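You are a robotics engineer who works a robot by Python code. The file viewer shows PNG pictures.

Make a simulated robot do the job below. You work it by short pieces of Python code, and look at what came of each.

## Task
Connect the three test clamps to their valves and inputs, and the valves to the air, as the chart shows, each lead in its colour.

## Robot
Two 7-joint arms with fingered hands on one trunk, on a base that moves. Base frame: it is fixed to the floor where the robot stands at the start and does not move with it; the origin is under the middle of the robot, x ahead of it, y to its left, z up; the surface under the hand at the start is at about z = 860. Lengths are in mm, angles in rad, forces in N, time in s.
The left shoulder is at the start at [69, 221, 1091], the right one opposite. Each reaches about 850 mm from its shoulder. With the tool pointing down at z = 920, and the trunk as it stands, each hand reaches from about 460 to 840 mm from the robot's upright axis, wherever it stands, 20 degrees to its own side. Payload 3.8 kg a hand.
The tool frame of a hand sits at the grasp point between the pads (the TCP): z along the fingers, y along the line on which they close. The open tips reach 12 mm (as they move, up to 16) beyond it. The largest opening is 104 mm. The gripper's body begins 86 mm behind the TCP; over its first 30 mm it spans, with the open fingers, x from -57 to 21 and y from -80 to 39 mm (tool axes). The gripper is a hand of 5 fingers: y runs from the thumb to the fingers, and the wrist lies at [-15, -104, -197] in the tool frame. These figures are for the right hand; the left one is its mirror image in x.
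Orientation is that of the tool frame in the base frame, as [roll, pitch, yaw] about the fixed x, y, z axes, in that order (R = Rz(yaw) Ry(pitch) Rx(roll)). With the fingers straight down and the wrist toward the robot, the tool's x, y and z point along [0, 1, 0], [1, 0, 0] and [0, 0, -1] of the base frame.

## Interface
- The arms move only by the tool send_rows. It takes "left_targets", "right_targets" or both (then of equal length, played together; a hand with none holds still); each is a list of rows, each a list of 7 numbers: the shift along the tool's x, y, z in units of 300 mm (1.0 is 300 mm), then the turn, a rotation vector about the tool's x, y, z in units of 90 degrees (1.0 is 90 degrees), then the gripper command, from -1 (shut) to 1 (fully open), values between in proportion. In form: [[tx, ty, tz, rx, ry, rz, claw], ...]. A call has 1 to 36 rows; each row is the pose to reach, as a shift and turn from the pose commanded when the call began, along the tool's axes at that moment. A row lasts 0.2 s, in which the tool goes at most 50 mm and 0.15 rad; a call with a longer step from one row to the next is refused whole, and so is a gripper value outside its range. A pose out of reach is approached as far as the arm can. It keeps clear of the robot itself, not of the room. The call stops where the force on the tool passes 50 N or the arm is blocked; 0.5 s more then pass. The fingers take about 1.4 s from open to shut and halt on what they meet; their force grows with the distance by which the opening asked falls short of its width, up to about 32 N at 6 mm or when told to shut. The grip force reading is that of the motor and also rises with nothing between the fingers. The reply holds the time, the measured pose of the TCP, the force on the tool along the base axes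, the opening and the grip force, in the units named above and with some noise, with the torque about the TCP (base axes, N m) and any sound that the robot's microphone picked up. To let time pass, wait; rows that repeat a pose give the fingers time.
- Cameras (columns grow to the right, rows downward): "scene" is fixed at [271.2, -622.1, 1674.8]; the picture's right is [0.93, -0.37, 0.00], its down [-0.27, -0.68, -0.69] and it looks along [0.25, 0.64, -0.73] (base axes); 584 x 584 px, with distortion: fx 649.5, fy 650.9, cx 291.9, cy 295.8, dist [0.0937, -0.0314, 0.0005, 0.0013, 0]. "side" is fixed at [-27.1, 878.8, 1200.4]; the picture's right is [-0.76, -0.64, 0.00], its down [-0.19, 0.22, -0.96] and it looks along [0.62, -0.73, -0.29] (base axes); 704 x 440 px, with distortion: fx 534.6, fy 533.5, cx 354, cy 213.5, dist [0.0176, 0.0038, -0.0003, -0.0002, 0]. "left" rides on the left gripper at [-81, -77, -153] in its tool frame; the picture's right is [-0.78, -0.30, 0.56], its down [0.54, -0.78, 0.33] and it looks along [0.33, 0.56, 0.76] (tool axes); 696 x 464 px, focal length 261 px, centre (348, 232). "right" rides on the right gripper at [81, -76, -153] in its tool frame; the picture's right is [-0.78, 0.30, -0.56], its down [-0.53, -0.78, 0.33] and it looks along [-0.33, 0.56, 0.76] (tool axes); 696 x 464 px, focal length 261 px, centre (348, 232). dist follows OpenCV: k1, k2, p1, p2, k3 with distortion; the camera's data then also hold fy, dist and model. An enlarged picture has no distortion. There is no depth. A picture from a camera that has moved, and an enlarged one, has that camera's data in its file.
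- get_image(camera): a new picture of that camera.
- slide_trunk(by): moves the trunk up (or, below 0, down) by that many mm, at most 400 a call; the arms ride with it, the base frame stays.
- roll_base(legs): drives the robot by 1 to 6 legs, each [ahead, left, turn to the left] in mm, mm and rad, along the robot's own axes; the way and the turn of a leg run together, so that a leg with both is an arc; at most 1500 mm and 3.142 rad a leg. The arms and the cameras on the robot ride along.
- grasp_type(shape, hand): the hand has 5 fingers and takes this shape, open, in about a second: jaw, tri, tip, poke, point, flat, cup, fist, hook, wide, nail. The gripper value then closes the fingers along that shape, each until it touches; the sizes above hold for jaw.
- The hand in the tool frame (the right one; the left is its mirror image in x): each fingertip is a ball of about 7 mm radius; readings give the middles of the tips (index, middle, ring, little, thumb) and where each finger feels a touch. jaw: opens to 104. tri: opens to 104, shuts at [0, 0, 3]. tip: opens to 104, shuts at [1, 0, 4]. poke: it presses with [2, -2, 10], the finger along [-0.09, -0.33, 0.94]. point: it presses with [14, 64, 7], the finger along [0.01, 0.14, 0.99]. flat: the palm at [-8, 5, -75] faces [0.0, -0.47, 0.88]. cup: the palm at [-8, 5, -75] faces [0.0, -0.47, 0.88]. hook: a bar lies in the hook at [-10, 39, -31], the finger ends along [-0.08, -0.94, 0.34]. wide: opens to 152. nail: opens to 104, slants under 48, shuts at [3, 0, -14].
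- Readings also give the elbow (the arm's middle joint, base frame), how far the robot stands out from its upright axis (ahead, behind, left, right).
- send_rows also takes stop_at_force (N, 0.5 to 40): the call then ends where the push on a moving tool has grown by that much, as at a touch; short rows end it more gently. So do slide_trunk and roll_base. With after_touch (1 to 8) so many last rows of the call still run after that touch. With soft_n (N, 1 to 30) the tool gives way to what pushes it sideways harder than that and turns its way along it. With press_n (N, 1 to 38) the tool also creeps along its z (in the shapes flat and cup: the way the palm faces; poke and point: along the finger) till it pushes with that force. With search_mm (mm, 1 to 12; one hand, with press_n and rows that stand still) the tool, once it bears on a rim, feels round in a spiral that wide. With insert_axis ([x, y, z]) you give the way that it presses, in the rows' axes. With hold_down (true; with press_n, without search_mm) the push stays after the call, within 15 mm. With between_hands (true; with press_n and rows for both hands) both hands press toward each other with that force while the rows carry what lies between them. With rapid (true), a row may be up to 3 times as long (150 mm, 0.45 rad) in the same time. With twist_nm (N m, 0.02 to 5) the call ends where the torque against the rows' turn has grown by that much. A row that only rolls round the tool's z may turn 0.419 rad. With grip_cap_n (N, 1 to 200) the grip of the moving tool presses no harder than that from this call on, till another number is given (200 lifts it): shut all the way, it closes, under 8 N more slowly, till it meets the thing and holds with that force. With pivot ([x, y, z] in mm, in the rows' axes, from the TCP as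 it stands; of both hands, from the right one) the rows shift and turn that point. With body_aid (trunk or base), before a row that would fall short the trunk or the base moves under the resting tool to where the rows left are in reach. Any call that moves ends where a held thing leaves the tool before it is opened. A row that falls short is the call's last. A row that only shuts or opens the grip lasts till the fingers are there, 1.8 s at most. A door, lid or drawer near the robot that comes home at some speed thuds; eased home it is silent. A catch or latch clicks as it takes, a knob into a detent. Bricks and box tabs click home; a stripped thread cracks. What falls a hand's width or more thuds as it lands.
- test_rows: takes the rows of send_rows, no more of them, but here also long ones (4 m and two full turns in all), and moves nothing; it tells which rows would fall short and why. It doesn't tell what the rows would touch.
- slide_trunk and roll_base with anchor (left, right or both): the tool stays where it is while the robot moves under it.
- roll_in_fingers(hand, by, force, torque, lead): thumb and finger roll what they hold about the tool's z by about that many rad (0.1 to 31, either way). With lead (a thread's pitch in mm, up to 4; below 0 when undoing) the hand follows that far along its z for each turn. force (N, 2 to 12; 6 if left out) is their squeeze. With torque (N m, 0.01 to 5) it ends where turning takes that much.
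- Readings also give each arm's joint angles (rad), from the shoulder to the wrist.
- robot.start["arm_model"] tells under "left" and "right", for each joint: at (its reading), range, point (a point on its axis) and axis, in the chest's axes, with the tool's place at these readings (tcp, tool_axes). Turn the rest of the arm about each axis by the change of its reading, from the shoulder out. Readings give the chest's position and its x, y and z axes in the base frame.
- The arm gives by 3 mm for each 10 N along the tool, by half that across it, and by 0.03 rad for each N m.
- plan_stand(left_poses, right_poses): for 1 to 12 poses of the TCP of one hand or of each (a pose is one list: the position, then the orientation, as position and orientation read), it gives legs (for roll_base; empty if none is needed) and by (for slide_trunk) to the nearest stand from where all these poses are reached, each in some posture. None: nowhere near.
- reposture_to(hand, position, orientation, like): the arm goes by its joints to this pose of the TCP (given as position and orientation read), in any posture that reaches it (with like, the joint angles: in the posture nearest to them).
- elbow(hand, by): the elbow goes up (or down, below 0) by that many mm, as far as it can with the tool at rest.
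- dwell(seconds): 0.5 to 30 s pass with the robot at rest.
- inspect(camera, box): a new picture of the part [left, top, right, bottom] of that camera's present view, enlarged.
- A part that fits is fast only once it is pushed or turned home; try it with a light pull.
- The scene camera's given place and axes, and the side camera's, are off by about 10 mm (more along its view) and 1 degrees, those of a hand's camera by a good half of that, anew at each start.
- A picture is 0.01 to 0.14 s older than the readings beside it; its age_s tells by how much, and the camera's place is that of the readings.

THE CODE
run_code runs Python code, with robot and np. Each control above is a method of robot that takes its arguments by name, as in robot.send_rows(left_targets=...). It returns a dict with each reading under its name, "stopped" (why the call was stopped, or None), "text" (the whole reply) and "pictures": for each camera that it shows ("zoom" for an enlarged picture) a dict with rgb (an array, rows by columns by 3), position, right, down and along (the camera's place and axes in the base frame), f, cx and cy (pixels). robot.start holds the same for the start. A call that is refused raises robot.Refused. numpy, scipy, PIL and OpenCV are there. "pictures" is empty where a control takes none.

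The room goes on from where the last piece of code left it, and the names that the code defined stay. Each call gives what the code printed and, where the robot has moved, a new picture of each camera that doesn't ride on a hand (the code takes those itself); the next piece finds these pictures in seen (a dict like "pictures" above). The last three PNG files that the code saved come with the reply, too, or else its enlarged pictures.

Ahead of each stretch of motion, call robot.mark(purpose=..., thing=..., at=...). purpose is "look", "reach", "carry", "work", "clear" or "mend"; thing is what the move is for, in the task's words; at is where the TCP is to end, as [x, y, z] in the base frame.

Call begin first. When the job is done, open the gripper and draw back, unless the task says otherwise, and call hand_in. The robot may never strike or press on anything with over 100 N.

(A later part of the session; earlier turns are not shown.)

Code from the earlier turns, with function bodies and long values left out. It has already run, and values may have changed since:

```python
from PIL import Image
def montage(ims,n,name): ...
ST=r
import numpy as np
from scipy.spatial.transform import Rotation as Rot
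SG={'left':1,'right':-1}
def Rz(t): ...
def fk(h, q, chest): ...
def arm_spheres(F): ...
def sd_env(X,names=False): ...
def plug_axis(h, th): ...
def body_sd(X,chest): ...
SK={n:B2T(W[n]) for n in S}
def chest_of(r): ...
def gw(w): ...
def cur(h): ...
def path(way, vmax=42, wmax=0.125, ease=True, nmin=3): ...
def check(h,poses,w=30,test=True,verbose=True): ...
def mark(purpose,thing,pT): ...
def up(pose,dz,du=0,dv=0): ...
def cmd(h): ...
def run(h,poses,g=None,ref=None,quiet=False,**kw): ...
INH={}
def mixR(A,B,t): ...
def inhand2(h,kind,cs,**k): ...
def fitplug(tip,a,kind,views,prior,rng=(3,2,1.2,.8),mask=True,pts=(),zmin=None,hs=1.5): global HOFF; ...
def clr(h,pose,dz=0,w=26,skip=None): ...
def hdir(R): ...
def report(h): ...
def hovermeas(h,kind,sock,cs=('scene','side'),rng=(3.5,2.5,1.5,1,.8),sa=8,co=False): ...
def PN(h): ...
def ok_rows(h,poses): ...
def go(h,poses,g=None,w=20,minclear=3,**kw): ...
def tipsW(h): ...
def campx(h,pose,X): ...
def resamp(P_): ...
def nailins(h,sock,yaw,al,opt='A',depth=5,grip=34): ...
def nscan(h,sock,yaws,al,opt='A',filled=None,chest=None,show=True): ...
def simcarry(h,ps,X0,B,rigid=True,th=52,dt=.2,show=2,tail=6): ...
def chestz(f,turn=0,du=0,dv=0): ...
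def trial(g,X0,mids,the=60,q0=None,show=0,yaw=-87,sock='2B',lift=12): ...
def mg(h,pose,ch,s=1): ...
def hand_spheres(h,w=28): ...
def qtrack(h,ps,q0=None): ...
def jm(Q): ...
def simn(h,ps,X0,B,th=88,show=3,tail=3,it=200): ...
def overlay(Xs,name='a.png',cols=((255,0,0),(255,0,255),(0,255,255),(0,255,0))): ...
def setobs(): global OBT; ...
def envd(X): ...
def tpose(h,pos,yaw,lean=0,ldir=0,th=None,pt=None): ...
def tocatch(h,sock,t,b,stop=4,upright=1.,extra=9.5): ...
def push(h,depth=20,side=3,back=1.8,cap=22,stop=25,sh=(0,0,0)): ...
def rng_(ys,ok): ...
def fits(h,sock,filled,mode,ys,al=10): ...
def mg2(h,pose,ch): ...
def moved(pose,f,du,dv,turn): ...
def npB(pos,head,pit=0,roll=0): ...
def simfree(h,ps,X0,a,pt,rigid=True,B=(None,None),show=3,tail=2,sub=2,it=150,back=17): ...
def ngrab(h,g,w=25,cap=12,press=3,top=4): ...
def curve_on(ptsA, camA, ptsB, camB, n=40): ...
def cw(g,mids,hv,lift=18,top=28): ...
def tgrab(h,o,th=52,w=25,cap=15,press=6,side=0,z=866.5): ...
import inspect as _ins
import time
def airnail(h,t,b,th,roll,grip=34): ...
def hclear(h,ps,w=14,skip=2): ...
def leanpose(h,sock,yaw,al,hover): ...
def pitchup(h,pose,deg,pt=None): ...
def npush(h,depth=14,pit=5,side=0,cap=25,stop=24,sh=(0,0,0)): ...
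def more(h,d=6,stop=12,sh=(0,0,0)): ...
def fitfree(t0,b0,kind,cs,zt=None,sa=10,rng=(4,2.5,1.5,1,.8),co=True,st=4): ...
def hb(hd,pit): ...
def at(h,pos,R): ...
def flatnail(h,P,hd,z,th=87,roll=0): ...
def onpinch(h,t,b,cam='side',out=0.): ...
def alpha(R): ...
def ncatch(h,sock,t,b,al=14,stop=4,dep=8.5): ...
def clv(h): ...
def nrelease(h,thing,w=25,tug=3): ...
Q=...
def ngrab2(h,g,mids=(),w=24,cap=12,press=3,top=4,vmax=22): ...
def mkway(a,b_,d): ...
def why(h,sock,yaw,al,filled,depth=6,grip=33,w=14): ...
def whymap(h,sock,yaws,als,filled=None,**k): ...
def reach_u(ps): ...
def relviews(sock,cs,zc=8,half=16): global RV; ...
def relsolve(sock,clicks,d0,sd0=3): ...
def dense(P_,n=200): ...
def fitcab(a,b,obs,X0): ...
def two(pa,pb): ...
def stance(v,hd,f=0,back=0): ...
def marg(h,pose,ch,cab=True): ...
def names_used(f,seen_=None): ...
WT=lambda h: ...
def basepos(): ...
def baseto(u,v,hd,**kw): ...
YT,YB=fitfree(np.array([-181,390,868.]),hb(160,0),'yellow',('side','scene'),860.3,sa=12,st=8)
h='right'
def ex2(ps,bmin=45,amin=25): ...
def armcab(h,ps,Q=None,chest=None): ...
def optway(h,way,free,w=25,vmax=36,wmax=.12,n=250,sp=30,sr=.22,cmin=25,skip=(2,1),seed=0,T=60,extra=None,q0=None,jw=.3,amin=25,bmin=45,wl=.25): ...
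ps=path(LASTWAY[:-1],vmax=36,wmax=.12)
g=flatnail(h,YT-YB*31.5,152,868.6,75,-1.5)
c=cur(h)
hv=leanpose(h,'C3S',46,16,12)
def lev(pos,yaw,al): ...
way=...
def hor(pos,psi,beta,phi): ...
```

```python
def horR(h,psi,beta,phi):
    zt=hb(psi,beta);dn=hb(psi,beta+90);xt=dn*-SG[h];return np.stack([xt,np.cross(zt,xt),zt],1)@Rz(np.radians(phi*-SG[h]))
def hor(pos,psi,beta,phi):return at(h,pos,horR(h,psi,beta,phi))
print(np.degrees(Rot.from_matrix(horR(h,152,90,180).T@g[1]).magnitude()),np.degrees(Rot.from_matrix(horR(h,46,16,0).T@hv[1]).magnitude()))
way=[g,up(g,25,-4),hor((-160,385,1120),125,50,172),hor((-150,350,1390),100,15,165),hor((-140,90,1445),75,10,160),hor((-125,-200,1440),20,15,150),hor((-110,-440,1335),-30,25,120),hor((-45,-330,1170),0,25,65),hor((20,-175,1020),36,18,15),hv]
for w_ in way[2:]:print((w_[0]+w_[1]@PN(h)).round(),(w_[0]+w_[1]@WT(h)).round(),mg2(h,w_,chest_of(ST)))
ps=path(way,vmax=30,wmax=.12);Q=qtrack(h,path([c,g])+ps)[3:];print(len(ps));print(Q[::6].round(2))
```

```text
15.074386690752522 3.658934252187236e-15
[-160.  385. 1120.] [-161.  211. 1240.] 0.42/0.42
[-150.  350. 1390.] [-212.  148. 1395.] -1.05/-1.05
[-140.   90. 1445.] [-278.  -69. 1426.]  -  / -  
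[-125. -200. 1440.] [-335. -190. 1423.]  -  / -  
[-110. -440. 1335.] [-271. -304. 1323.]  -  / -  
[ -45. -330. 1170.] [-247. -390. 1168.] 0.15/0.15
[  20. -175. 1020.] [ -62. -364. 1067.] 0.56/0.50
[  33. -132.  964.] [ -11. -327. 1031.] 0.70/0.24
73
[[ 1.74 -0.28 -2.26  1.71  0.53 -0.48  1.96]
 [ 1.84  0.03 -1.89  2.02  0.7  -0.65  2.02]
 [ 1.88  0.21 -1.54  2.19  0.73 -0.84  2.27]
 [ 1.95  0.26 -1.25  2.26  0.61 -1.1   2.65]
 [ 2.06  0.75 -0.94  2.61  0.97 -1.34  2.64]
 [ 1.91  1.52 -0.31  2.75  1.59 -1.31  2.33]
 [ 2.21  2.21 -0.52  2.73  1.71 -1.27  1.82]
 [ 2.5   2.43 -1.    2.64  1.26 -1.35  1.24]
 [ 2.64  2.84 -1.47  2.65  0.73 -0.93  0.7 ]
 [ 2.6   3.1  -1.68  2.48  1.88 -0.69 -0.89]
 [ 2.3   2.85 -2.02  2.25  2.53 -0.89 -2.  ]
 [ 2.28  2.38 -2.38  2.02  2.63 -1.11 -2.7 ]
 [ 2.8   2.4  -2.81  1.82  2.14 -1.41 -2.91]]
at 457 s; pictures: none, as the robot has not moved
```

```python
def hangcost(ps,show=False):
    a=INH[h][1];cl=[];mo=0
    for p,R in ps:
        pc=p+R@PN(h);tl_=-(R@a);ang=np.arccos(np.clip(-tl_[2],-1,1));off=np.r_[tl_[:2],0];off=off/max(np.linalg.norm(off),1e-6)*75*np.sin(min(ang,2.4)/1.6)
        L=478-38*ang**1.3;zz=np.arange(max(pc[2]-L,875),pc[2]-50,15)
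        if pc[2]-L<868 and pc[1]<-150 or not len(zz):cl.append(99);continue
        X=np.c_[np.tile((pc+off)[:2],(len(zz),1)),zz];D=sd_env(X,True)[:,1:].min(1);cl.append(min(OBT.query(X)[0].min(),D.min()+25,99));mo+=np.linalg.norm(off)/75*min(1,(pc[2]-868)/400)*.2
    if show:print(np.round(cl),'moment-seconds %.1f'%mo)
    return max(0,50-min(cl))*.5+mo*1.2
way=[g,up(g,25,-4),hor((-150,385,1130),125,50,172),hor((-70,350,1470),95,5,170),hor((-10,110,1610),55,-15,170),hor((0,-180,1570),5,-10,160),hor((-70,-430,1340),-25,15,120),hor((-20,-320,1165),5,22,60),hor((22,-175,1020),38,18,15),hv]
for w_ in way[2:]:print((w_[0]+w_[1]@PN(h)).round(),(w_[0]+w_[1]@WT(h)).round(),mg2(h,w_,chest_of(ST)))
ps=path(way,vmax=36,wmax=.13);Q=qtrack(h,path([c,g])+ps)[3:];print(len(ps));print(Q[::6].round(2));hangcost(ps,True);check(h,ps,14,test=False);
```

```text
[-150.  385. 1130.] [-151.  211. 1250.] 0.44/0.44
[ -70.  350. 1470.] [-153.  157. 1451.] -0.10/-0.10
[ -10.  110. 1610.] [-188.   30. 1529.] -0.71/-0.78
[   0. -180. 1570.] [-178. -103. 1487.] 0.09/0.09
[ -70. -430. 1340.] [-237. -311. 1292.]  -  / -  
[ -20. -320. 1165.] [-213. -404. 1158.] 0.24/0.24
[  22. -175. 1020.] [ -53. -367. 1067.] 0.59/0.49
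[  33. -132.  964.] [ -11. -327. 1031.] 0.70/0.24
68
[[ 1.74 -0.28 -2.26  1.71  0.54 -0.48  1.96]
 [ 1.88  0.08 -1.83  2.04  0.77 -0.65  2.04]
 [ 1.9   0.28 -1.43  2.15  0.77 -0.83  2.33]
 [ 2.    0.29 -1.18  2.02  0.62 -1.07  2.71]
 [ 2.06  0.52 -0.96  2.11  0.58 -1.48  2.7 ]
 [ 2.14  0.94 -0.93  2.31  0.57 -1.8   2.51]
 [ 2.51  1.57 -1.4   2.47  0.48 -1.68  2.16]
 [ 2.52  2.42 -1.47  2.61  0.49 -1.09  1.47]
 [ 2.19  2.95 -1.73  2.51  0.35 -0.04  1.02]
 [ 1.06  2.51 -1.73  2.29  1.07  0.99  0.  ]
 [ 0.93  2.05 -1.65  2.04  0.58  1.14 -0.3 ]
 [ 0.65  1.61 -1.29  1.83  0.01  1.03 -0.47]]
[99. 99. 99. 99. 99. 99. 99. 99. 99. 99. 99. 99. 99. 99. 99. 99. 99. 99. 99. 99. 99. 99. 99. 99. 85. 58. 35. 36. 61. 92. 99. 99. 99. 99. 99. 99. 99. 99. 99.
 99. 99. 99. 99. 99. 99. 99. 99. 99. 99. 99. 99. 99. 99. 99. 99. 99. 99. 99. 99. 99. 99. 99. 99. 99. 99. 14.  9. 19.] moment-seconds 3.2
68 rows; min: hand 11@0, plugs 75@67, arm 75@0, other 117@5, body -56@24, joint% -38@48 table  jump 0.95 qend [0.28, 1.6, -0.92, 1.82, -0.01, 1.02, -0.48]
at 457 s; pictures: none, as the robot has not moved
```

```python
def hangcost(ps,show=False):
    a=INH[h][1];cl=[]
    for p,R in ps:
        pc=p+R@PN(h);tl_=-(R@a);ang=np.arccos(np.clip(-tl_[2],-1,1));off=np.r_[(R[:,2]+tl_)[:2],0];off=off/max(np.linalg.norm(off),1e-6)*(72*np.sin(ang/2)+17*np.sin(ang))
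        L=461+17*np.cos(ang)-72*(1-np.cos(ang/2));zz=np.arange(max(pc[2]-L,875),pc[2]-50,15)
        if pc[2]-L<868 and pc[1]<-100 or not len(zz):cl.append(99);continue
        X=np.c_[np.tile((pc+off)[:2],(len(zz),1)),zz];D=sd_env(X,True)[:,1:].min(1);cl.append(min(OBT.query(X)[0].min(),D.min()+10,body_sd(X,chest_of(ST)).min()+20 if 0 else 99,99))
    if show:print(np.round(cl))
    return max(0,65-min(cl))*.5
way=[g,up(g,25,-4),at(h,(-160,385,1120),mixR(g[1],horR(h,70,30,0),.45)),hor((-150,340,1380),78,22,0),hor((-155,80,1410),80,28,0),hor((-150,-200,1400),40,35,0),hor((-145,-420,1290),-10,35,0),hor((-50,-325,1130),15,25,0),hor((18,-178,1015),40,17,0),hv]
for w_ in way[2:]:print((w_[0]+w_[1]@PN(h)).round(),(w_[0]+w_[1]@WT(h)).round(),mg2(h,w_,chest_of(ST)))
qg=qtrack(h,path([c,g]))[-1]
ps=optway(h,way,[2,3,4,5,6,7],w=14,vmax=36,wmax=.12,n=2000,T=150,sp=[[10,15,20],[15,15,15],[20,20,20],[20,20,20],[10,10,15],[15,15,15]],sr=.2,q0=qg,extra=hangcost,skip=(2,2),jw=.25,wl=.15)
hangcost(ps,True);print(qtrack(h,ps,qg)[::6].round(2))
```

```text
[-160.  385. 1120.] [-158.  225. 1257.] 0.45/0.45
[-150.  340. 1380.] [ -82.  159. 1464.] 0.66/0.66
[-155.   80. 1410.] [ -79.  -89. 1511.] 0.38/0.38
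[-150. -200. 1400.] [-190. -370. 1519.] 0.26/0.16
[-145. -420. 1290.] [-301. -498. 1409.] 0.24/0.24
[ -50. -325. 1130.] [-176. -466. 1223.] 0.44/0.44
[  18. -178. 1015.] [ -45. -367. 1085.] 0.58/0.34
[  33. -132.  964.] [ -11. -327. 1031.] 0.70/0.24
opt: 328 tries J 24.9 rows 57 jm 0.12 clear 62 jump 0.39 armcab 64 body -25 qend [1.37, 1.6, -1.99, 1.82, -0.05, 1.02, -0.45] [[1.7, 0.2, -0.3, 0.0, 0.6, 0.0], [0.6, -0.0, -0.1, 0.0, 0.0, -1.4], [0.0, 0.9, 0.0, -0.9, 0.4, 0.9], [0.0, 0.4, 0.2, 0.0, 0.4, 0.2], [0.8, -0.1, 0.1, 0.7, 0.0, 1.2], [-1.4, 0.0, -1.0, 0.0, -1.1, 2.1]] (True, 'every row is in reach')
[99. 99. 99. 99. 99. 99. 99. 99. 99. 99. 99. 99. 99. 99. 99. 99. 99. 99. 99. 99. 99. 99. 99. 99. 99. 99. 81. 67. 72. 87. 73. 75. 81. 89. 98. 99. 99. 99. 99.
 99. 99. 99. 99. 99. 99. 99. 99. 99. 99. 99. 99. 99. 99. 99. 99. 99. 99.]
[[ 1.74 -0.28 -2.26  1.71  0.53 -0.48  1.96]
 [ 2.17 -0.08 -2.03  1.95  0.52 -0.29  1.59]
 [ 2.57  0.15 -1.9   2.   -0.21  0.01  1.93]
 [ 2.39  0.43 -1.57  1.97 -0.5   0.36  1.5 ]
 [ 2.16  0.86 -1.29  1.96 -0.12  1.23  1.23]
 [ 1.97  1.59 -0.91  2.08 -0.13  1.55  1.5 ]
 [ 1.89  2.08 -0.89  1.8  -0.29  1.85  1.39]
 [ 1.97  2.37 -1.27  1.69 -0.51  1.76  0.96]
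 [ 2.06  2.32 -1.93  1.84 -0.54  1.63  0.11]
 [ 1.93  1.78 -2.41  1.88 -0.23  1.05 -0.26]]
at 457 s; pictures: scene, side
```

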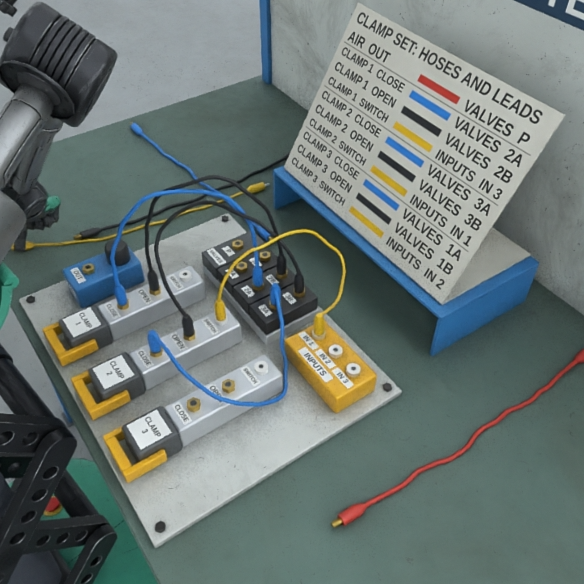

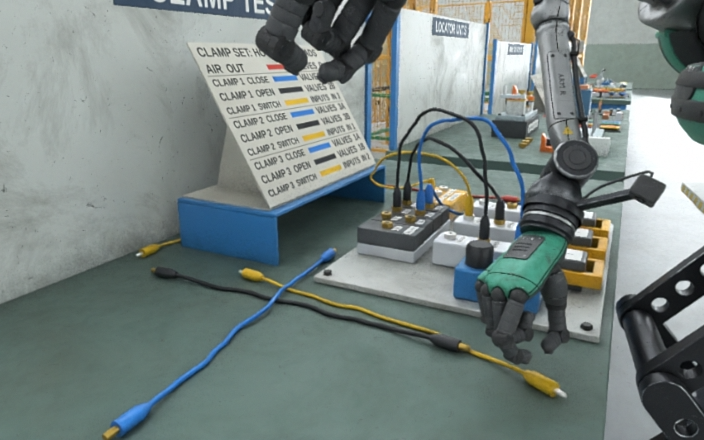

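```python
WY=list(LASTWAY);chs=chest_of(ST)
def bodyrows(h,ps,Q):
    o=[]
    for q in Q:
        F=fk(h,q,chs);X=np.r_[F['S']+np.outer(np.linspace(.45,1,5),F['E']-F['S']),F['E']+np.outer(np.linspace(.2,1,5),F['W']-F['E'])];o.append(F['E'].round().tolist())
    return o
o=check(h,path([c,g])+ps,14,test=False);print(o[:,4].round())
Q=qtrack(h,path([c,g])+ps);print(bodyrows(h,ps,Q)[::4])
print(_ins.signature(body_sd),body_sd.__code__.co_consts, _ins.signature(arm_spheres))
```

```text
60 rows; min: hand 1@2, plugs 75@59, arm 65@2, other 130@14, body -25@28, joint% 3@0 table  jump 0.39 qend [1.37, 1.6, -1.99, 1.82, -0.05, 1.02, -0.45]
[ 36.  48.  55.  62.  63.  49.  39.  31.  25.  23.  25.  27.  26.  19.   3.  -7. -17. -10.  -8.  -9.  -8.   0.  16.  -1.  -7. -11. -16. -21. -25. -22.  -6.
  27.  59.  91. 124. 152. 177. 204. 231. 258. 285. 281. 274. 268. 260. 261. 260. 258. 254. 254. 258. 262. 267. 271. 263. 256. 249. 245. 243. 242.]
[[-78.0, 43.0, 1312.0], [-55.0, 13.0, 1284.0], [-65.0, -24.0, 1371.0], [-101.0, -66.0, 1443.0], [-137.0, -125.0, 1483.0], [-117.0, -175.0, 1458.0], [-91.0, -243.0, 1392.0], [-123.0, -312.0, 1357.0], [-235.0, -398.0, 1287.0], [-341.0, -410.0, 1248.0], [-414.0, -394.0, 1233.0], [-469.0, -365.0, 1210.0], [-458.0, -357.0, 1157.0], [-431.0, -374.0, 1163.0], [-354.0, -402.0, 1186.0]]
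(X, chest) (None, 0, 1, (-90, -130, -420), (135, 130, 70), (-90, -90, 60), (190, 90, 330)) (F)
at 457 s; pictures: none, as the robot has not moved
```

```python
way=list(WY)
way[2]=(WY[2][0]+[15,0,0],WY[2][1]);way[3]=(WY[3][0]+[50,10,40],Rz(np.radians(18))@WY[3][1]);way[4]=(WY[4][0]+[50,0,60],Rz(np.radians(5))@WY[4][1]);way[5]=(WY[5][0]+[25,0,20],WY[5][1])
def ex3(ps):
    o=check(h,ps,14,test=False,verbose=False);return hangcost(ps)+max(0,20-np.nanmin(o[:,4]))*.3
ps=optway(h,way,[2,3,4,5],w=14,vmax=36,wmax=.12,n=2000,T=130,sp=[[15,15,20],[15,15,15],[20,20,20],[20,20,20]],sr=.2,q0=qg,extra=ex3,skip=(2,2),jw=.2,wl=.15,bmin=30)
hangcost(ps,True);o=check(h,path([c,g])+ps,14,test=False);print(o[:,4].round());print([(p+R@PN(h)).round().tolist() for p,R in LASTWAY]);WY=list(LASTWAY)
```

```text
opt: 167 tries J 12.9 rows 66 jm 0.13 clear 59 jump 0.57 armcab 64 body 33 qend [1.37, 1.6, -1.99, 1.82, -0.05, 1.02, -0.45] [[0.0, 1.5, -1.1, 0.6, -0.1, 1.8], [0.7, -0.2, -0.2, -1.3, -0.5, -0.0], [0.6, 0.0, -0.8, 1.4, 1.1, 2.8], [-1.2, 0.8, 0.0, 0.0, -0.7, 0.0]] (True, 'every row is in reach')
[99. 99. 99. 99. 99. 99. 99. 99. 99. 99. 99. 99. 99. 99. 99. 99. 99. 99. 99. 99. 99. 99. 99. 99. 99. 99. 99. 99. 99. 99. 86. 77. 72. 73. 78. 87. 99. 99. 99.
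 99. 99. 99. 99. 99. 99. 99. 99. 99. 99. 99. 99. 99. 99. 99. 99. 99. 99. 99. 99. 99. 99. 99. 99. 99. 99. 99.]
69 rows; min: hand 1@2, plugs 75@68, arm 65@2, other 118@15, body 33@35, joint% 3@0 table  jump 0.57 qend [1.37, 1.6, -1.99, 1.82, -0.05, 1.02, -0.45]
[ 36.  48.  55.  62.  63.  50.  42.  38.  39.  45.  54.  65.  79.  93. 105. 103.  89.  83.  86.  96. 106. 107. 105. 105.  97.  91.  85.  76.  70.  66.  61.
  57.  52.  42.  33.  33.  40.  52.  65.  79.  94. 109. 125. 143. 161. 184. 206. 230. 256. 281. 281. 275. 269. 260. 261. 260. 257. 254. 254. 258. 262. 267.
 271. 263. 256. 249. 245. 243. 242.]
[[-153.0, 376.0, 869.0], [-157.0, 376.0, 894.0], [-128.0, 410.0, 1092.0], [-76.0, 345.0, 1416.0], [-92.0, 99.0, 1456.0], [-148.0, -176.0, 1424.0], [-137.0, -421.0, 1292.0], [-71.0, -325.0, 1116.0], [18.0, -178.0, 1015.0], [33.0, -132.0, 964.0]]
at 457 s; pictures: scene, side
```

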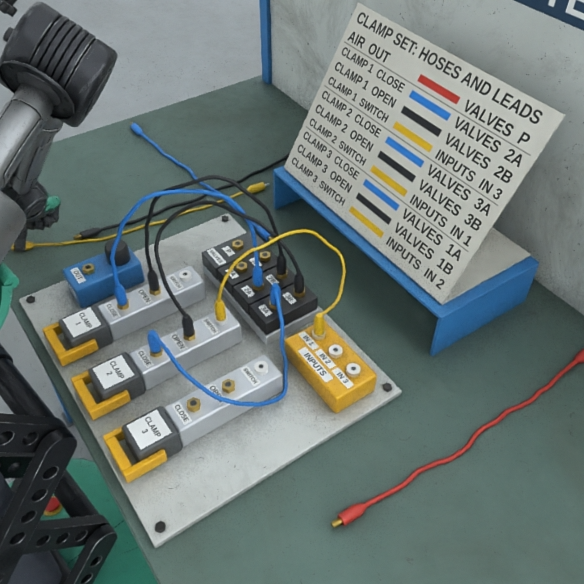

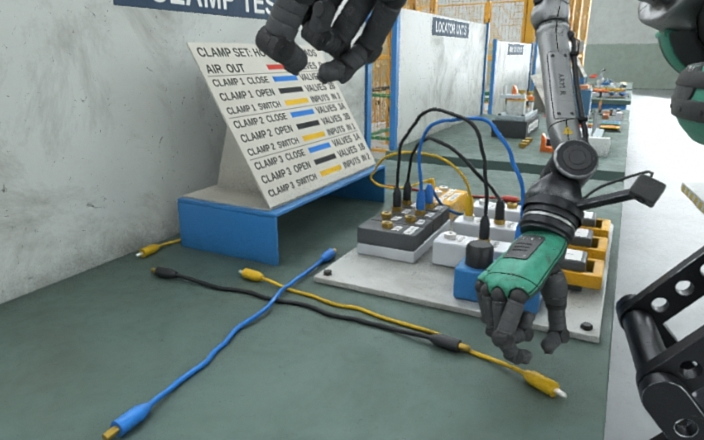

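```python
r=ngrab2(h,g,[],w=23,vmax=11,top=3,cap=14)
p,R=cur(h);INH[h]=((YT-p)@R,YB@R)
t,b,tl=inhand2(h,'yellow',('side','right'));report(h);montage(tl,len(tl),'m.png')
```

```text
5 rows; min: hand 4@4, plugs 135@4, arm 69@4, other 181@0, body 36@0, joint% 4@0 table  jump 0.14 qend [1.71, -0.26, -2.25, 1.7, 0.53, -0.49, 1.92]
t 458.6 stopped: None
right pinch [-152.66  378.01  853.13] w 22.3 gf 0.0 F [ 0.63 -0.36  0.3 ] q [1.83, -0.38, -2.35, 1.69, 0.39, -0.42, 2.24] m 0.02 elbow [ -71.14   41.93 1286.6 ] armclear 67
   err [ 2.09  0.1  -0.34] [-0.04 -0.02 -0.08]
t 461.6 stopped: None
  > left_mean force: [0.13, -0.08, 0.06]
  > right_mean force: [0.01, 0.21, 1.56]
  > right_touch: [[1.6, 7.0, -14.6], -, -, -, [2.3, -8.4, -14.9]]
right pinch [-155.98  378.73  848.93] w 10.0 gf 14.1 F [-0.35  1.11  2.8 ] q [1.81, -0.38, -2.35, 1.68, 0.39, -0.43, 2.24] m 0.02 elbow [ -73.03   45.59 1282.4 ] armclear 63
   err [ 0.44  0.89 -4.54] [ 0.15 -0.13 -0.14]
   tips [  3.   11.2 -13.9] [  3.  -13.3 -16.7] z [867.1, 869.1]
tip [-182.22  389.9   869.97] moved in hand [-1.11  0.04  0.63] lean [-51.73  24.63] edges [34, 32] sd [0.17 1.14 0.73 0.24 0.26]
in hand: theta 75.2 skew -2.7 pinch from tip 30.5 lateral 0.4 outward -1.9
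at 462 s; pictures: scene, side, m.png
```

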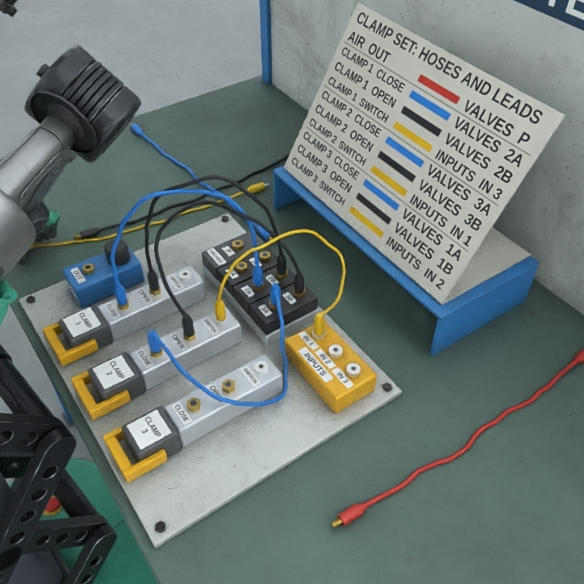

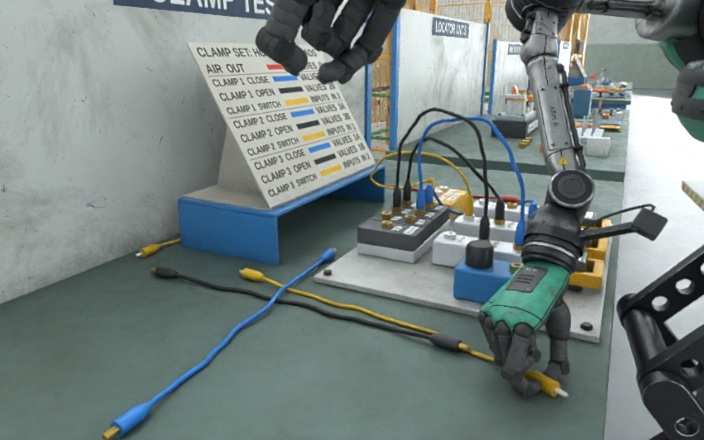

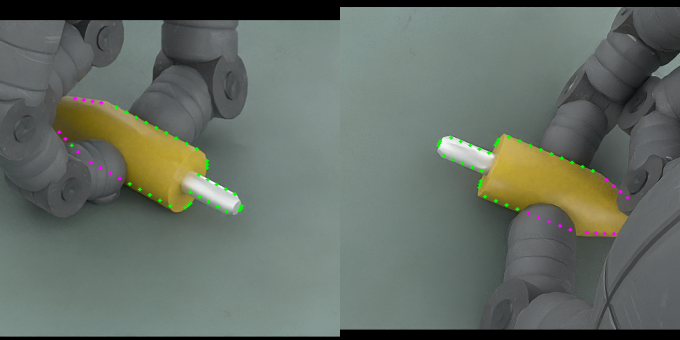

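```python
c=cur(h);INH[h]=(np.array([32.5,-2.3,-7.]),plug_axis(h,np.radians(76)))
ps=path([c,up(c,25,-4),WY[2],WY[3]],vmax=30,wmax=.11)
ps2=path(WY[3:],vmax=36,wmax=.12);print(len(ps),len(ps2))
mark('carry','yellow lead to clamp 3 SWITCH',hv[0])
r=go(h,ps,-1,w=14,ref=c,minclear=0)
pp=robot.get_image(camera='right')['pictures']['right'];Image.fromarray(pp['rgb']).save('a.png')
```

```text
26 45
26 rows; min: hand 8@0, plugs 138@0, arm 71@0, other 118@14, body 37@5, joint% 6@0 table  jump 0.36 qend [2.18, 0.15, -1.36, 1.32, -0.5, 1.14, 1.22]
t 467.3 stopped: None
  > right_touch: [[2.8, 6.4, -14.4], -, -, -, [2.6, -9.1, -14.8]]
right pinch [ -70.58  359.55 1407.38] w 9.9 gf 14.3 F [-0.22 -0.05 -0.9 ] q [2.43, 0.16, -1.7, 1.31, -0.08, 1.08, 0.98] m 0.54 elbow [-107.73 -107.86 1462.2 ] armclear 341
   err [ 1.96 -0.85 -0.01] [-0.32  0.08  0.02]
at 468 s; pictures: scene, side, a.png
```

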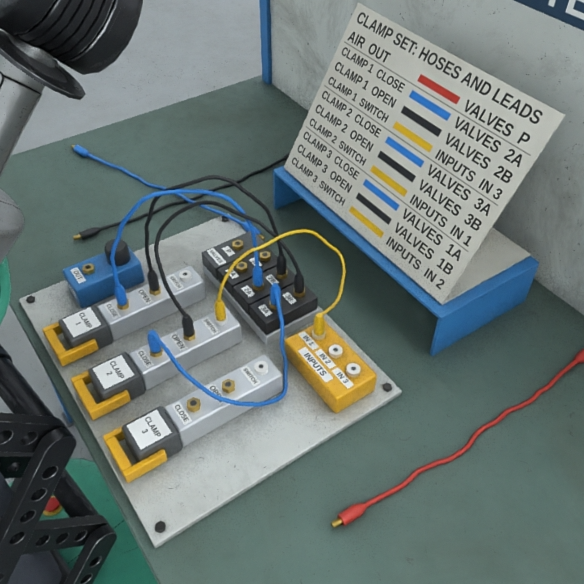

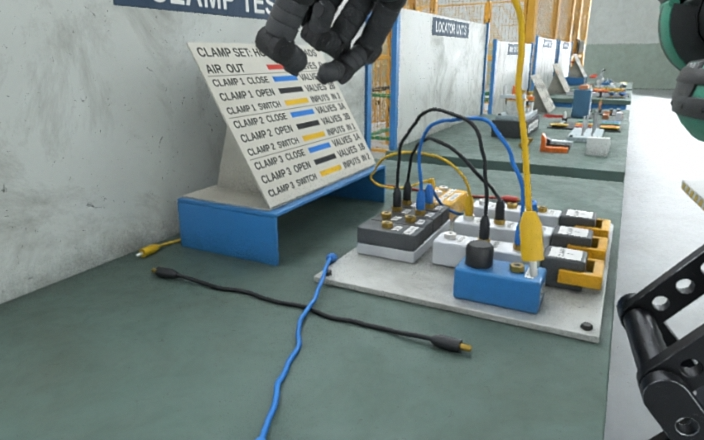

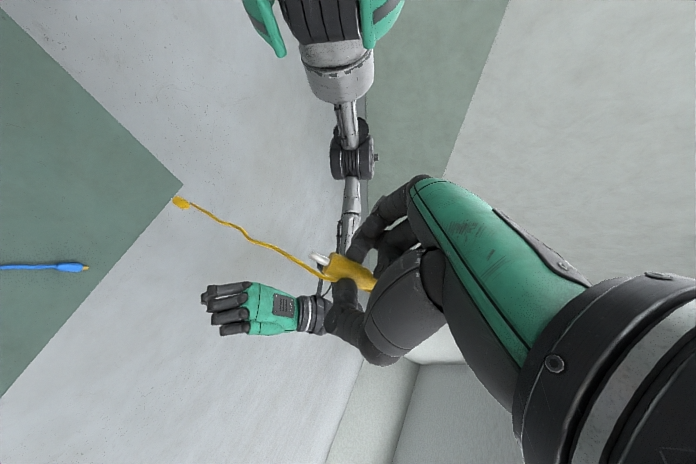

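```python
pp=robot.get_image(camera='right')['pictures']['right'];pz=robot.get_image(camera='side')['pictures']['side']
Image.fromarray(np.vstack([pp['rgb'][:,:696],pz['rgb'][:,:696]])).save('a.png')
t,b,tl=inhand2(h,'yellow',('right',));report(h);montage(tl,len(tl),'m.png')
```

```text
tip [ -71.47  326.98 1386.69] moved in hand [-1.19 -4.22 -1.34] lean [  0.45 -21.73] edges [22] sd [0.64 2.21 0.69 2.12 0.46]
in hand: theta 75.7 skew 3.3 pinch from tip 33.9 lateral -2.0 outward -3.8
at 471 s; pictures: a.png, m.png
```

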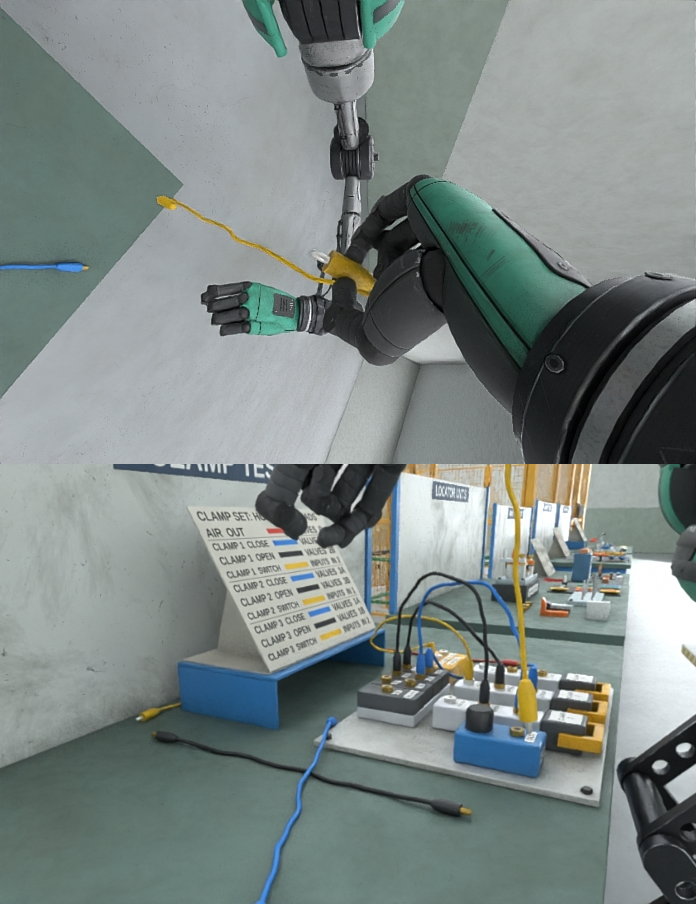

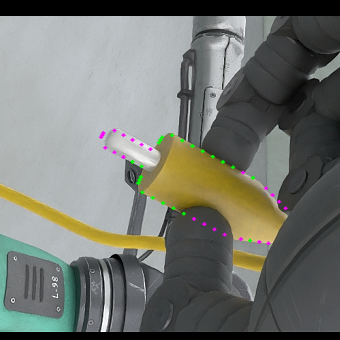

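```python
hv=leanpose(h,'C3S',46,14,14);W_=[cmd(h)]+WY[4:-1]+[hv]
ps2=path(W_,vmax=35,wmax=.12);n1=min(36,len(ps2)-5);print(len(ps2),(ps2[n1-1][0]).round(),ok_rows(h,ps2))
r=run(h,ps2[:n1],-1)
if not r['stopped']:r=run(h,ps2[n1:],-1,ref=ps2[n1-1])
time.sleep(1.2)
t,b=hovermeas(h,'yellow','C3S',cs=('scene','side'),co=True,sa=14)
relviews('C3S',('side','right'))
```

```text
46 [ -73. -338. 1140.] (True, 'every row is in reach')
t 481.1 stopped: None
  > right_touch: [[5.4, 6.9, -14.3], -, -, -, [5.1, -9.1, -14.3]]
right pinch [ -71.7  -336.95 1139.52] w 9.6 gf 14.4 F [-0.39 -0.32  0.1 ] q [2.1, 2.4, -1.77, 1.81, -0.55, 1.73, 0.32] m 0.16 elbow [-455.39 -355.85 1155.1 ] armclear 285
   err [-1.39 -0.69  0.86] [ 0.05  0.02 -0.2 ]
t 484.4 stopped: None
  > right_touch: [[4.0, 6.9, -14.5], -, -, -, [4.3, -9.2, -14.5]]
right pinch [  46.62 -116.35  966.76] w 9.6 gf 13.7 F [-0.16 -1.09  0.4 ] q [1.95, 1.59, -2.58, 1.8, -0.03, 1.03, -0.49] m -0.01 elbow [-258.74 -406.25 1232.  ] armclear 107
   err [-0.66 -0.46  0.49] [-0.1   0.34 -0.03]
in hand: theta 104.0 skew -1.2 pinch from tip 35.2 lateral -1.7 outward 1.4
tip-socket [ -7.55 -11.64  14.98] lean [-18.17 -20.26] edges [2, 13, 21] sd [0.29 1.37 0.64 0.38 1.  ] [array([-1.31, -0.6 ,  2.71])]
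at 484 s; pictures: scene, side, m.png, a.png
```

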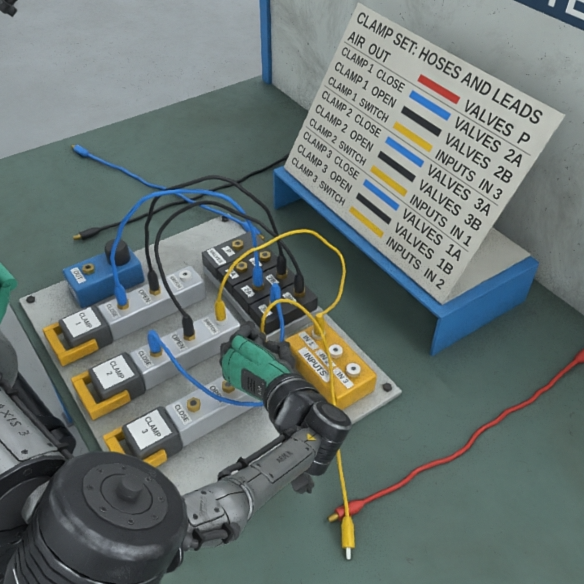

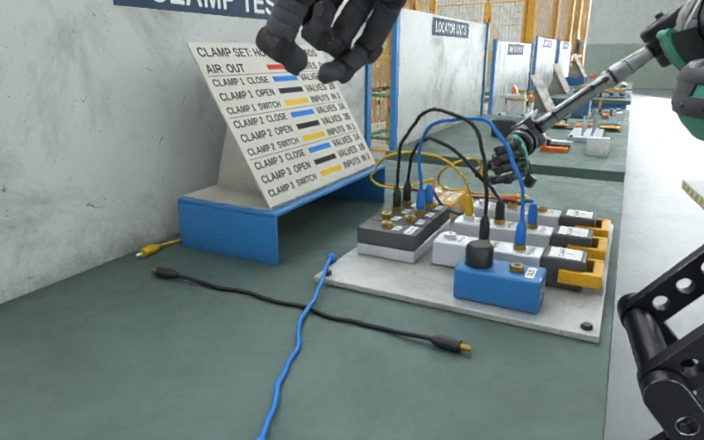

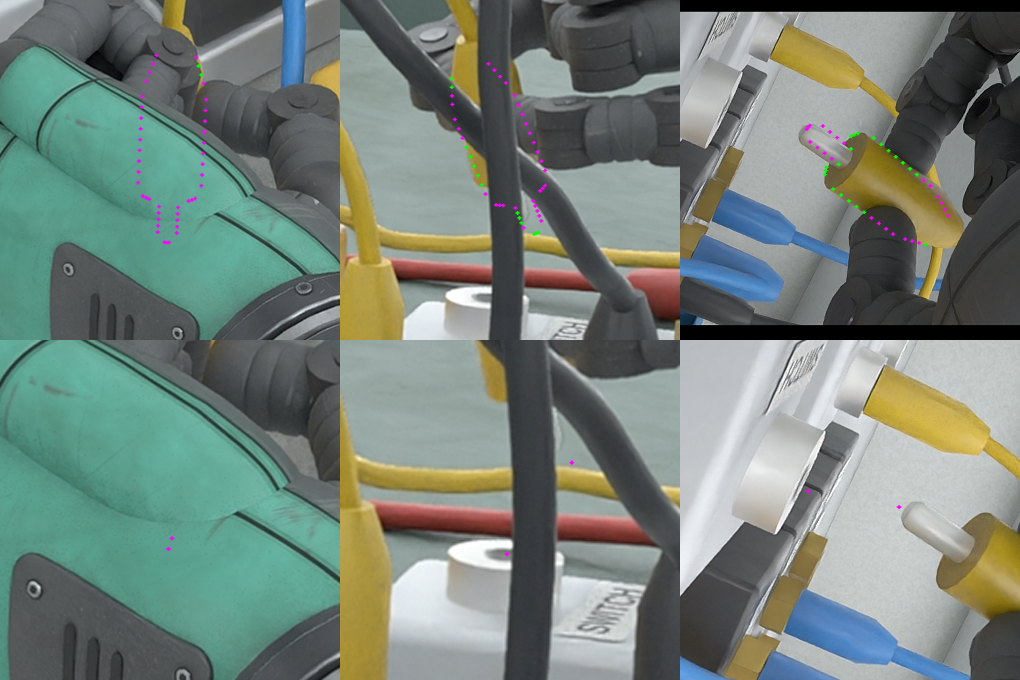

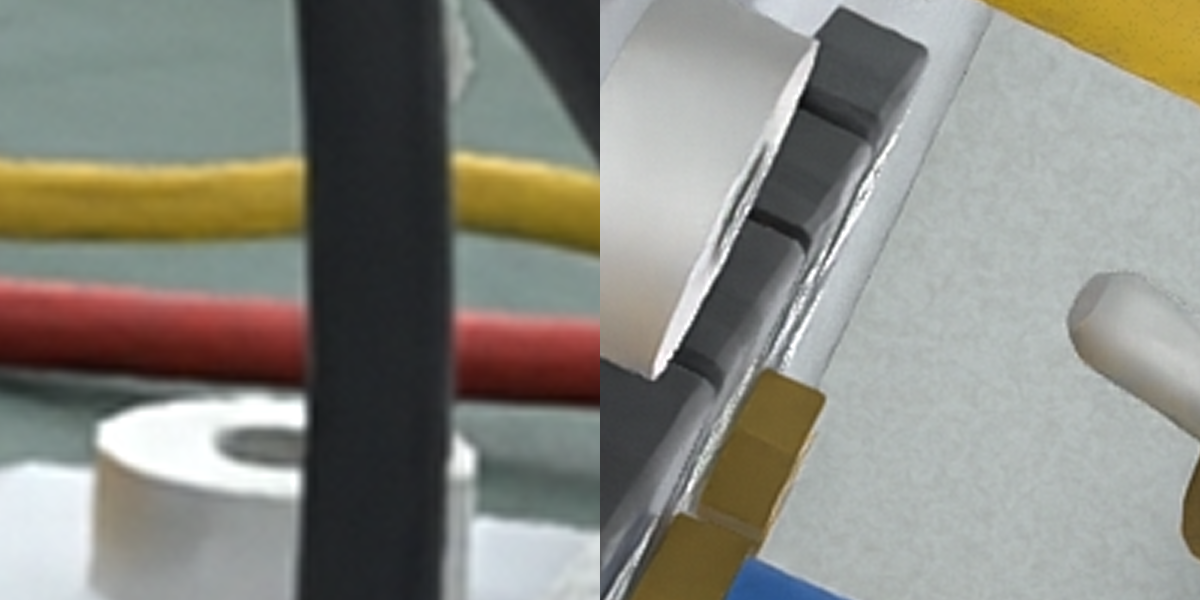

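```python
relviews('C3S',('side','right'),zc=12,half=20);I,T=tipsW(h);m=(I+T)/2;print(m-SK['C3S'],alpha(cur(h)[1]),hdir(cur(h)[1]))
```

```text
[ 1.47  1.26 46.5 ] 14.311116290337765 [0.69 0.72 0.  ]
at 484 s; pictures: a.png
```

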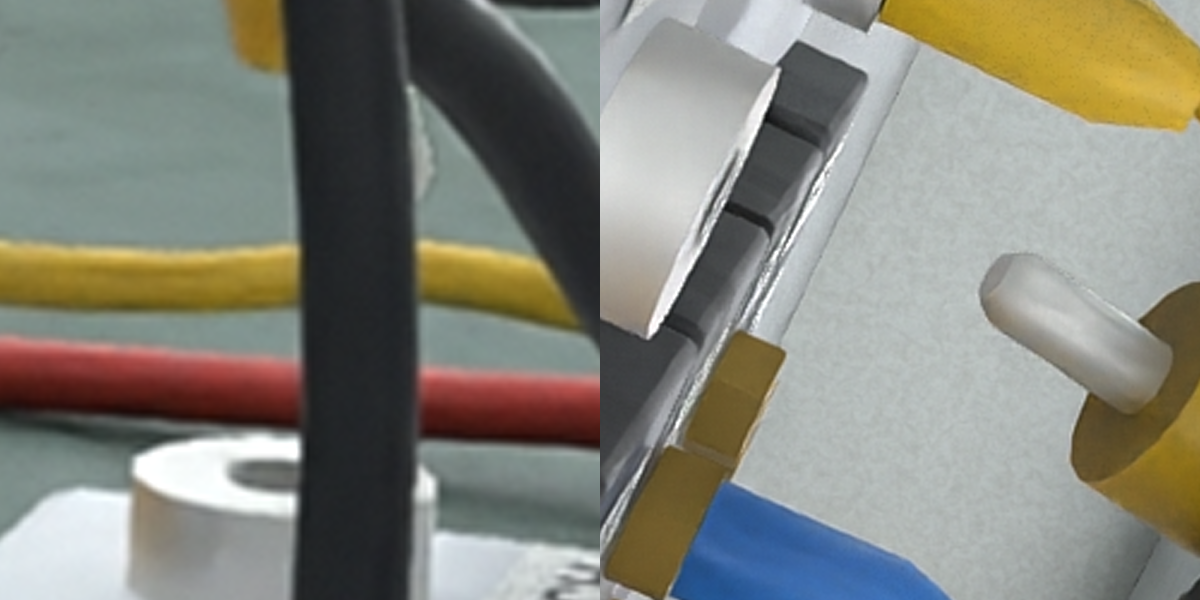

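```python
t2=relsolve('C3S',[((284,478),(405,188)),((713,203),(994,283))],np.array([-6,-8,17.]),6)
b2=t2-m;L=np.linalg.norm(b2);b2/=L;print(L,np.degrees(np.arcsin(b2[:2])),np.degrees(np.arccos(-b2[2])));p,R=cur(h);print(b2@R,np.degrees(np.arctan2((b2@R)[0],(b2@R)[2])))
for al in(5,8,11):
    e=pitchup(h,cur(h),al-14.3);bb=e[1]@(b2@R);e=(SK['C3S']-[0,0,3]-bb*L-e[1]@PN(h),e[1]);print(al,np.degrees(np.arccos(-bb[2])).round(1),hclear(h,[e]));clr(h,e,0,14,'C3S');print(ok_rows(h,path([cur(h),e])))
```

```text
offset [-4.99 -6.97 18.83] sd [0.24 0.86 0.26] res [0.1 0.4 0.2 0.3 0.2 0.2 0.3]
29.58248664306683 [-12.63 -16.15] 20.722571705748003
[ 0.99 -0.04 -0.11] 96.31421948373814
5 11.5 [-3.61]
clear env -4 table [  85.  -83. -162.] | nuts 9 [  4.  38. -56.] | plugs 69 [  3. -38. -17.]
(True, 'every row is in reach')
8 14.5 [4.21]
clear env 4 table [  85.  -83. -162.] | nuts 11 [  4.  38. -56.] | plugs 68 [  3. -38. -17.]
(True, 'every row is in reach')
11 17.4 [12.13]
clear env 12 table [  85.  -83. -162.] | nuts 13 [  4.  38. -56.] | plugs 67 [  3. -38. -17.]
(True, 'every row is in reach')
at 484 s; pictures: scene, side
```

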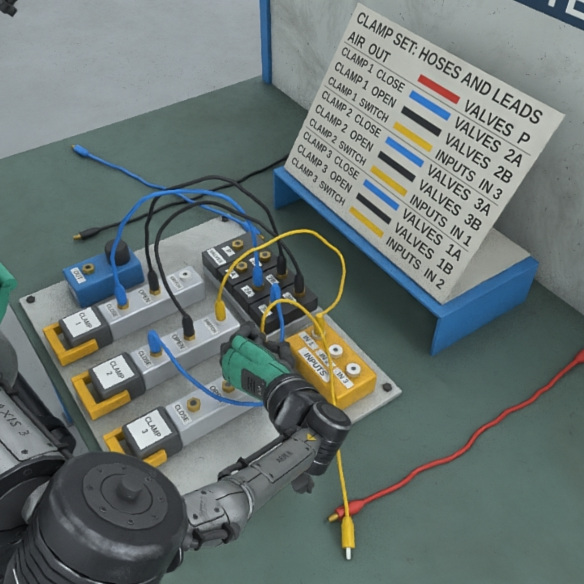

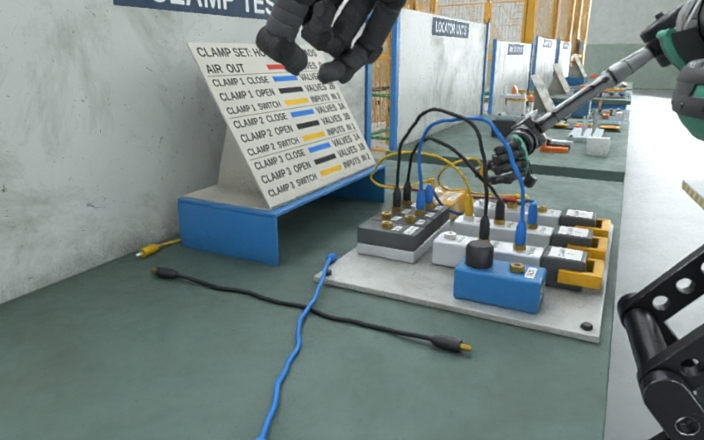

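```python
c=cur(h);INH[h]=((t2-c[0])@c[1],b2@c[1]);R2=pitchup(h,c,9-alpha(c[1]))[1];e=(SK['C3S']+[0,0,4.5]-R2@INH[h][0],R2)
mark('work','yellow lead into clamp 3 SWITCH',e[0]-[0,0,17])
r=run(h,path([c,up(e,4),e],vmax=7,wmax=.04,nmin=2),-1,ref=c)
relviews('C3S',('side','right'),zc=6,half=16);I,T=tipsW(h);m=(I+T)/2;print(m-SK['C3S']);p,R=cur(h);print(p+R@INH[h][0]-SK['C3S'])
```

```text
t 485.7 stopped: None
  > right_touch: [[4.1, 6.3, -14.5], -, -, -, [3.4, -8.9, -15.0]]
right pinch [  47.65 -111.49  952.81] w 9.6 gf 13.6 F [-0.55 -1.   -0.1 ] q [1.83, 1.49, -2.58, 1.75, 0.18, 1.08, -0.74] m -0.01 elbow [-231.17 -399.6  1233.9 ] armclear 79
   err [-2.13 -0.2  -2.24] [-0.02 -0.21 -0.05]
[ 2.6   6.46 31.15]
[-2.04 -0.19  2.21]
at 486 s; pictures: scene, side, a.png
```

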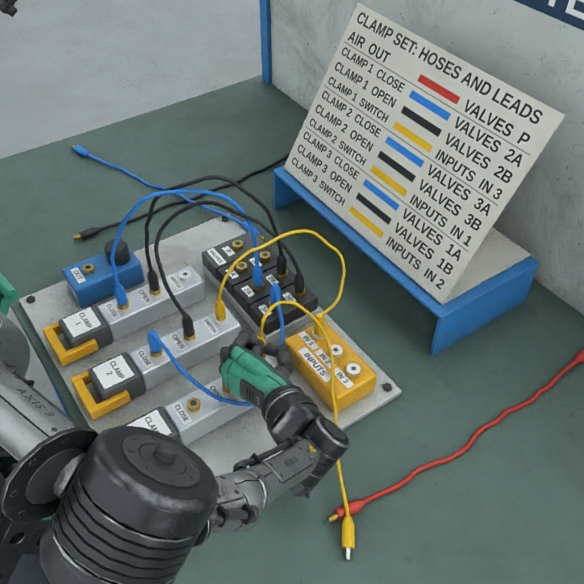

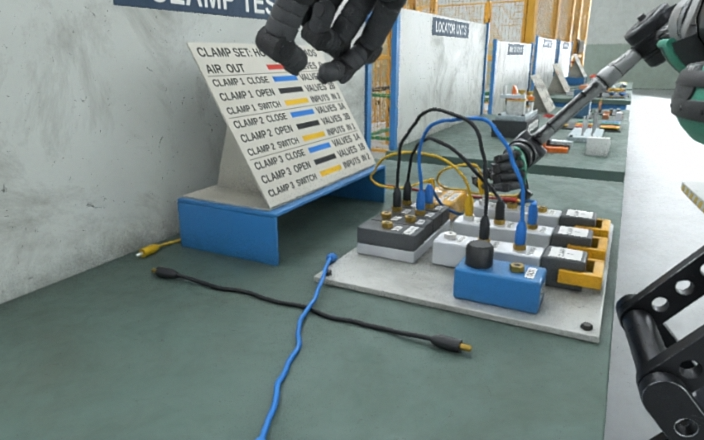

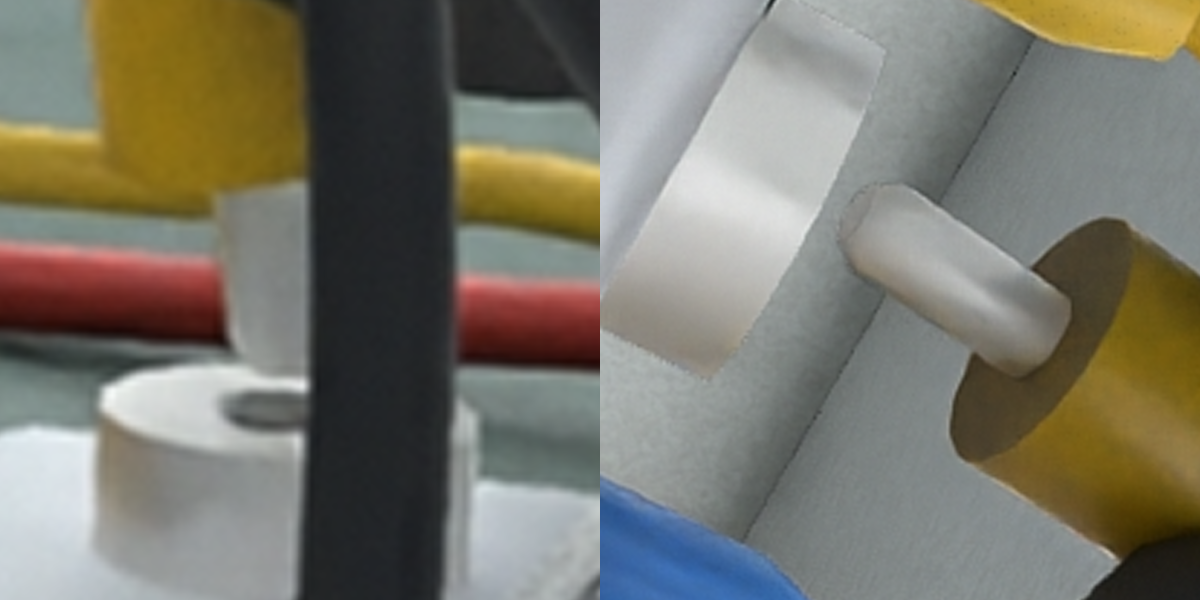

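```python
t2=relsolve('C3S',[((290,408),(285,364)),((798,214),(857,215))],np.array([-1,0,2.5]),2.5)
b2=t2-m;L=np.linalg.norm(b2);b2/=L;print(L,np.degrees(np.arccos(-b2[2])))
c=cur(h);pt=(m-c[0])@c[1];d=SK['C3S']-t2;d[2]=0
a1=(c[0]+d+[0,0,0],c[1]);z0=t2[2]-SK['C3S'][2]
ps=[a1,a1]+[(a1[0]+b2*s_*.5*[1,1,0]*.3-[0,0,s_],c[1]) for s_ in(2,z0+1.5,z0+3.2)]
print(hclear(h,ps).round());r=run(h,ps,-1,ref=c,stop_at_force=3)
relviews('C3S',('side','right'),zc=6,half=16);I,T=tipsW(h);print((I+T)/2-SK['C3S'])
```

```text
offset [-0.38  3.32  3.26] sd [0.19 0.7  0.24] res [ 0.3  0.1 -0.1  0.3  0.2  1.3  0.3]
28.231309036227913 8.81909344217068
[14. 14. 12.  9.  8.]
t 487.3 stopped: None
  > right_touch: [[4.0, 7.0, -14.1], -, -, -, [4.1, -9.3, -14.8]]
right pinch [  48.39 -114.36  948.01] w 9.6 gf 13.7 F [0.34 0.12 1.  ] q [1.82, 1.48, -2.57, 1.73, 0.19, 1.1, -0.75] m -0.01 elbow [-229.19 -397.82 1233.1 ] armclear 74
   err [0.47 0.57 1.66] [-0.08  0.08 -0.11]
[ 3.32  3.62 26.38]
at 487 s; pictures: scene, side, a.png
```

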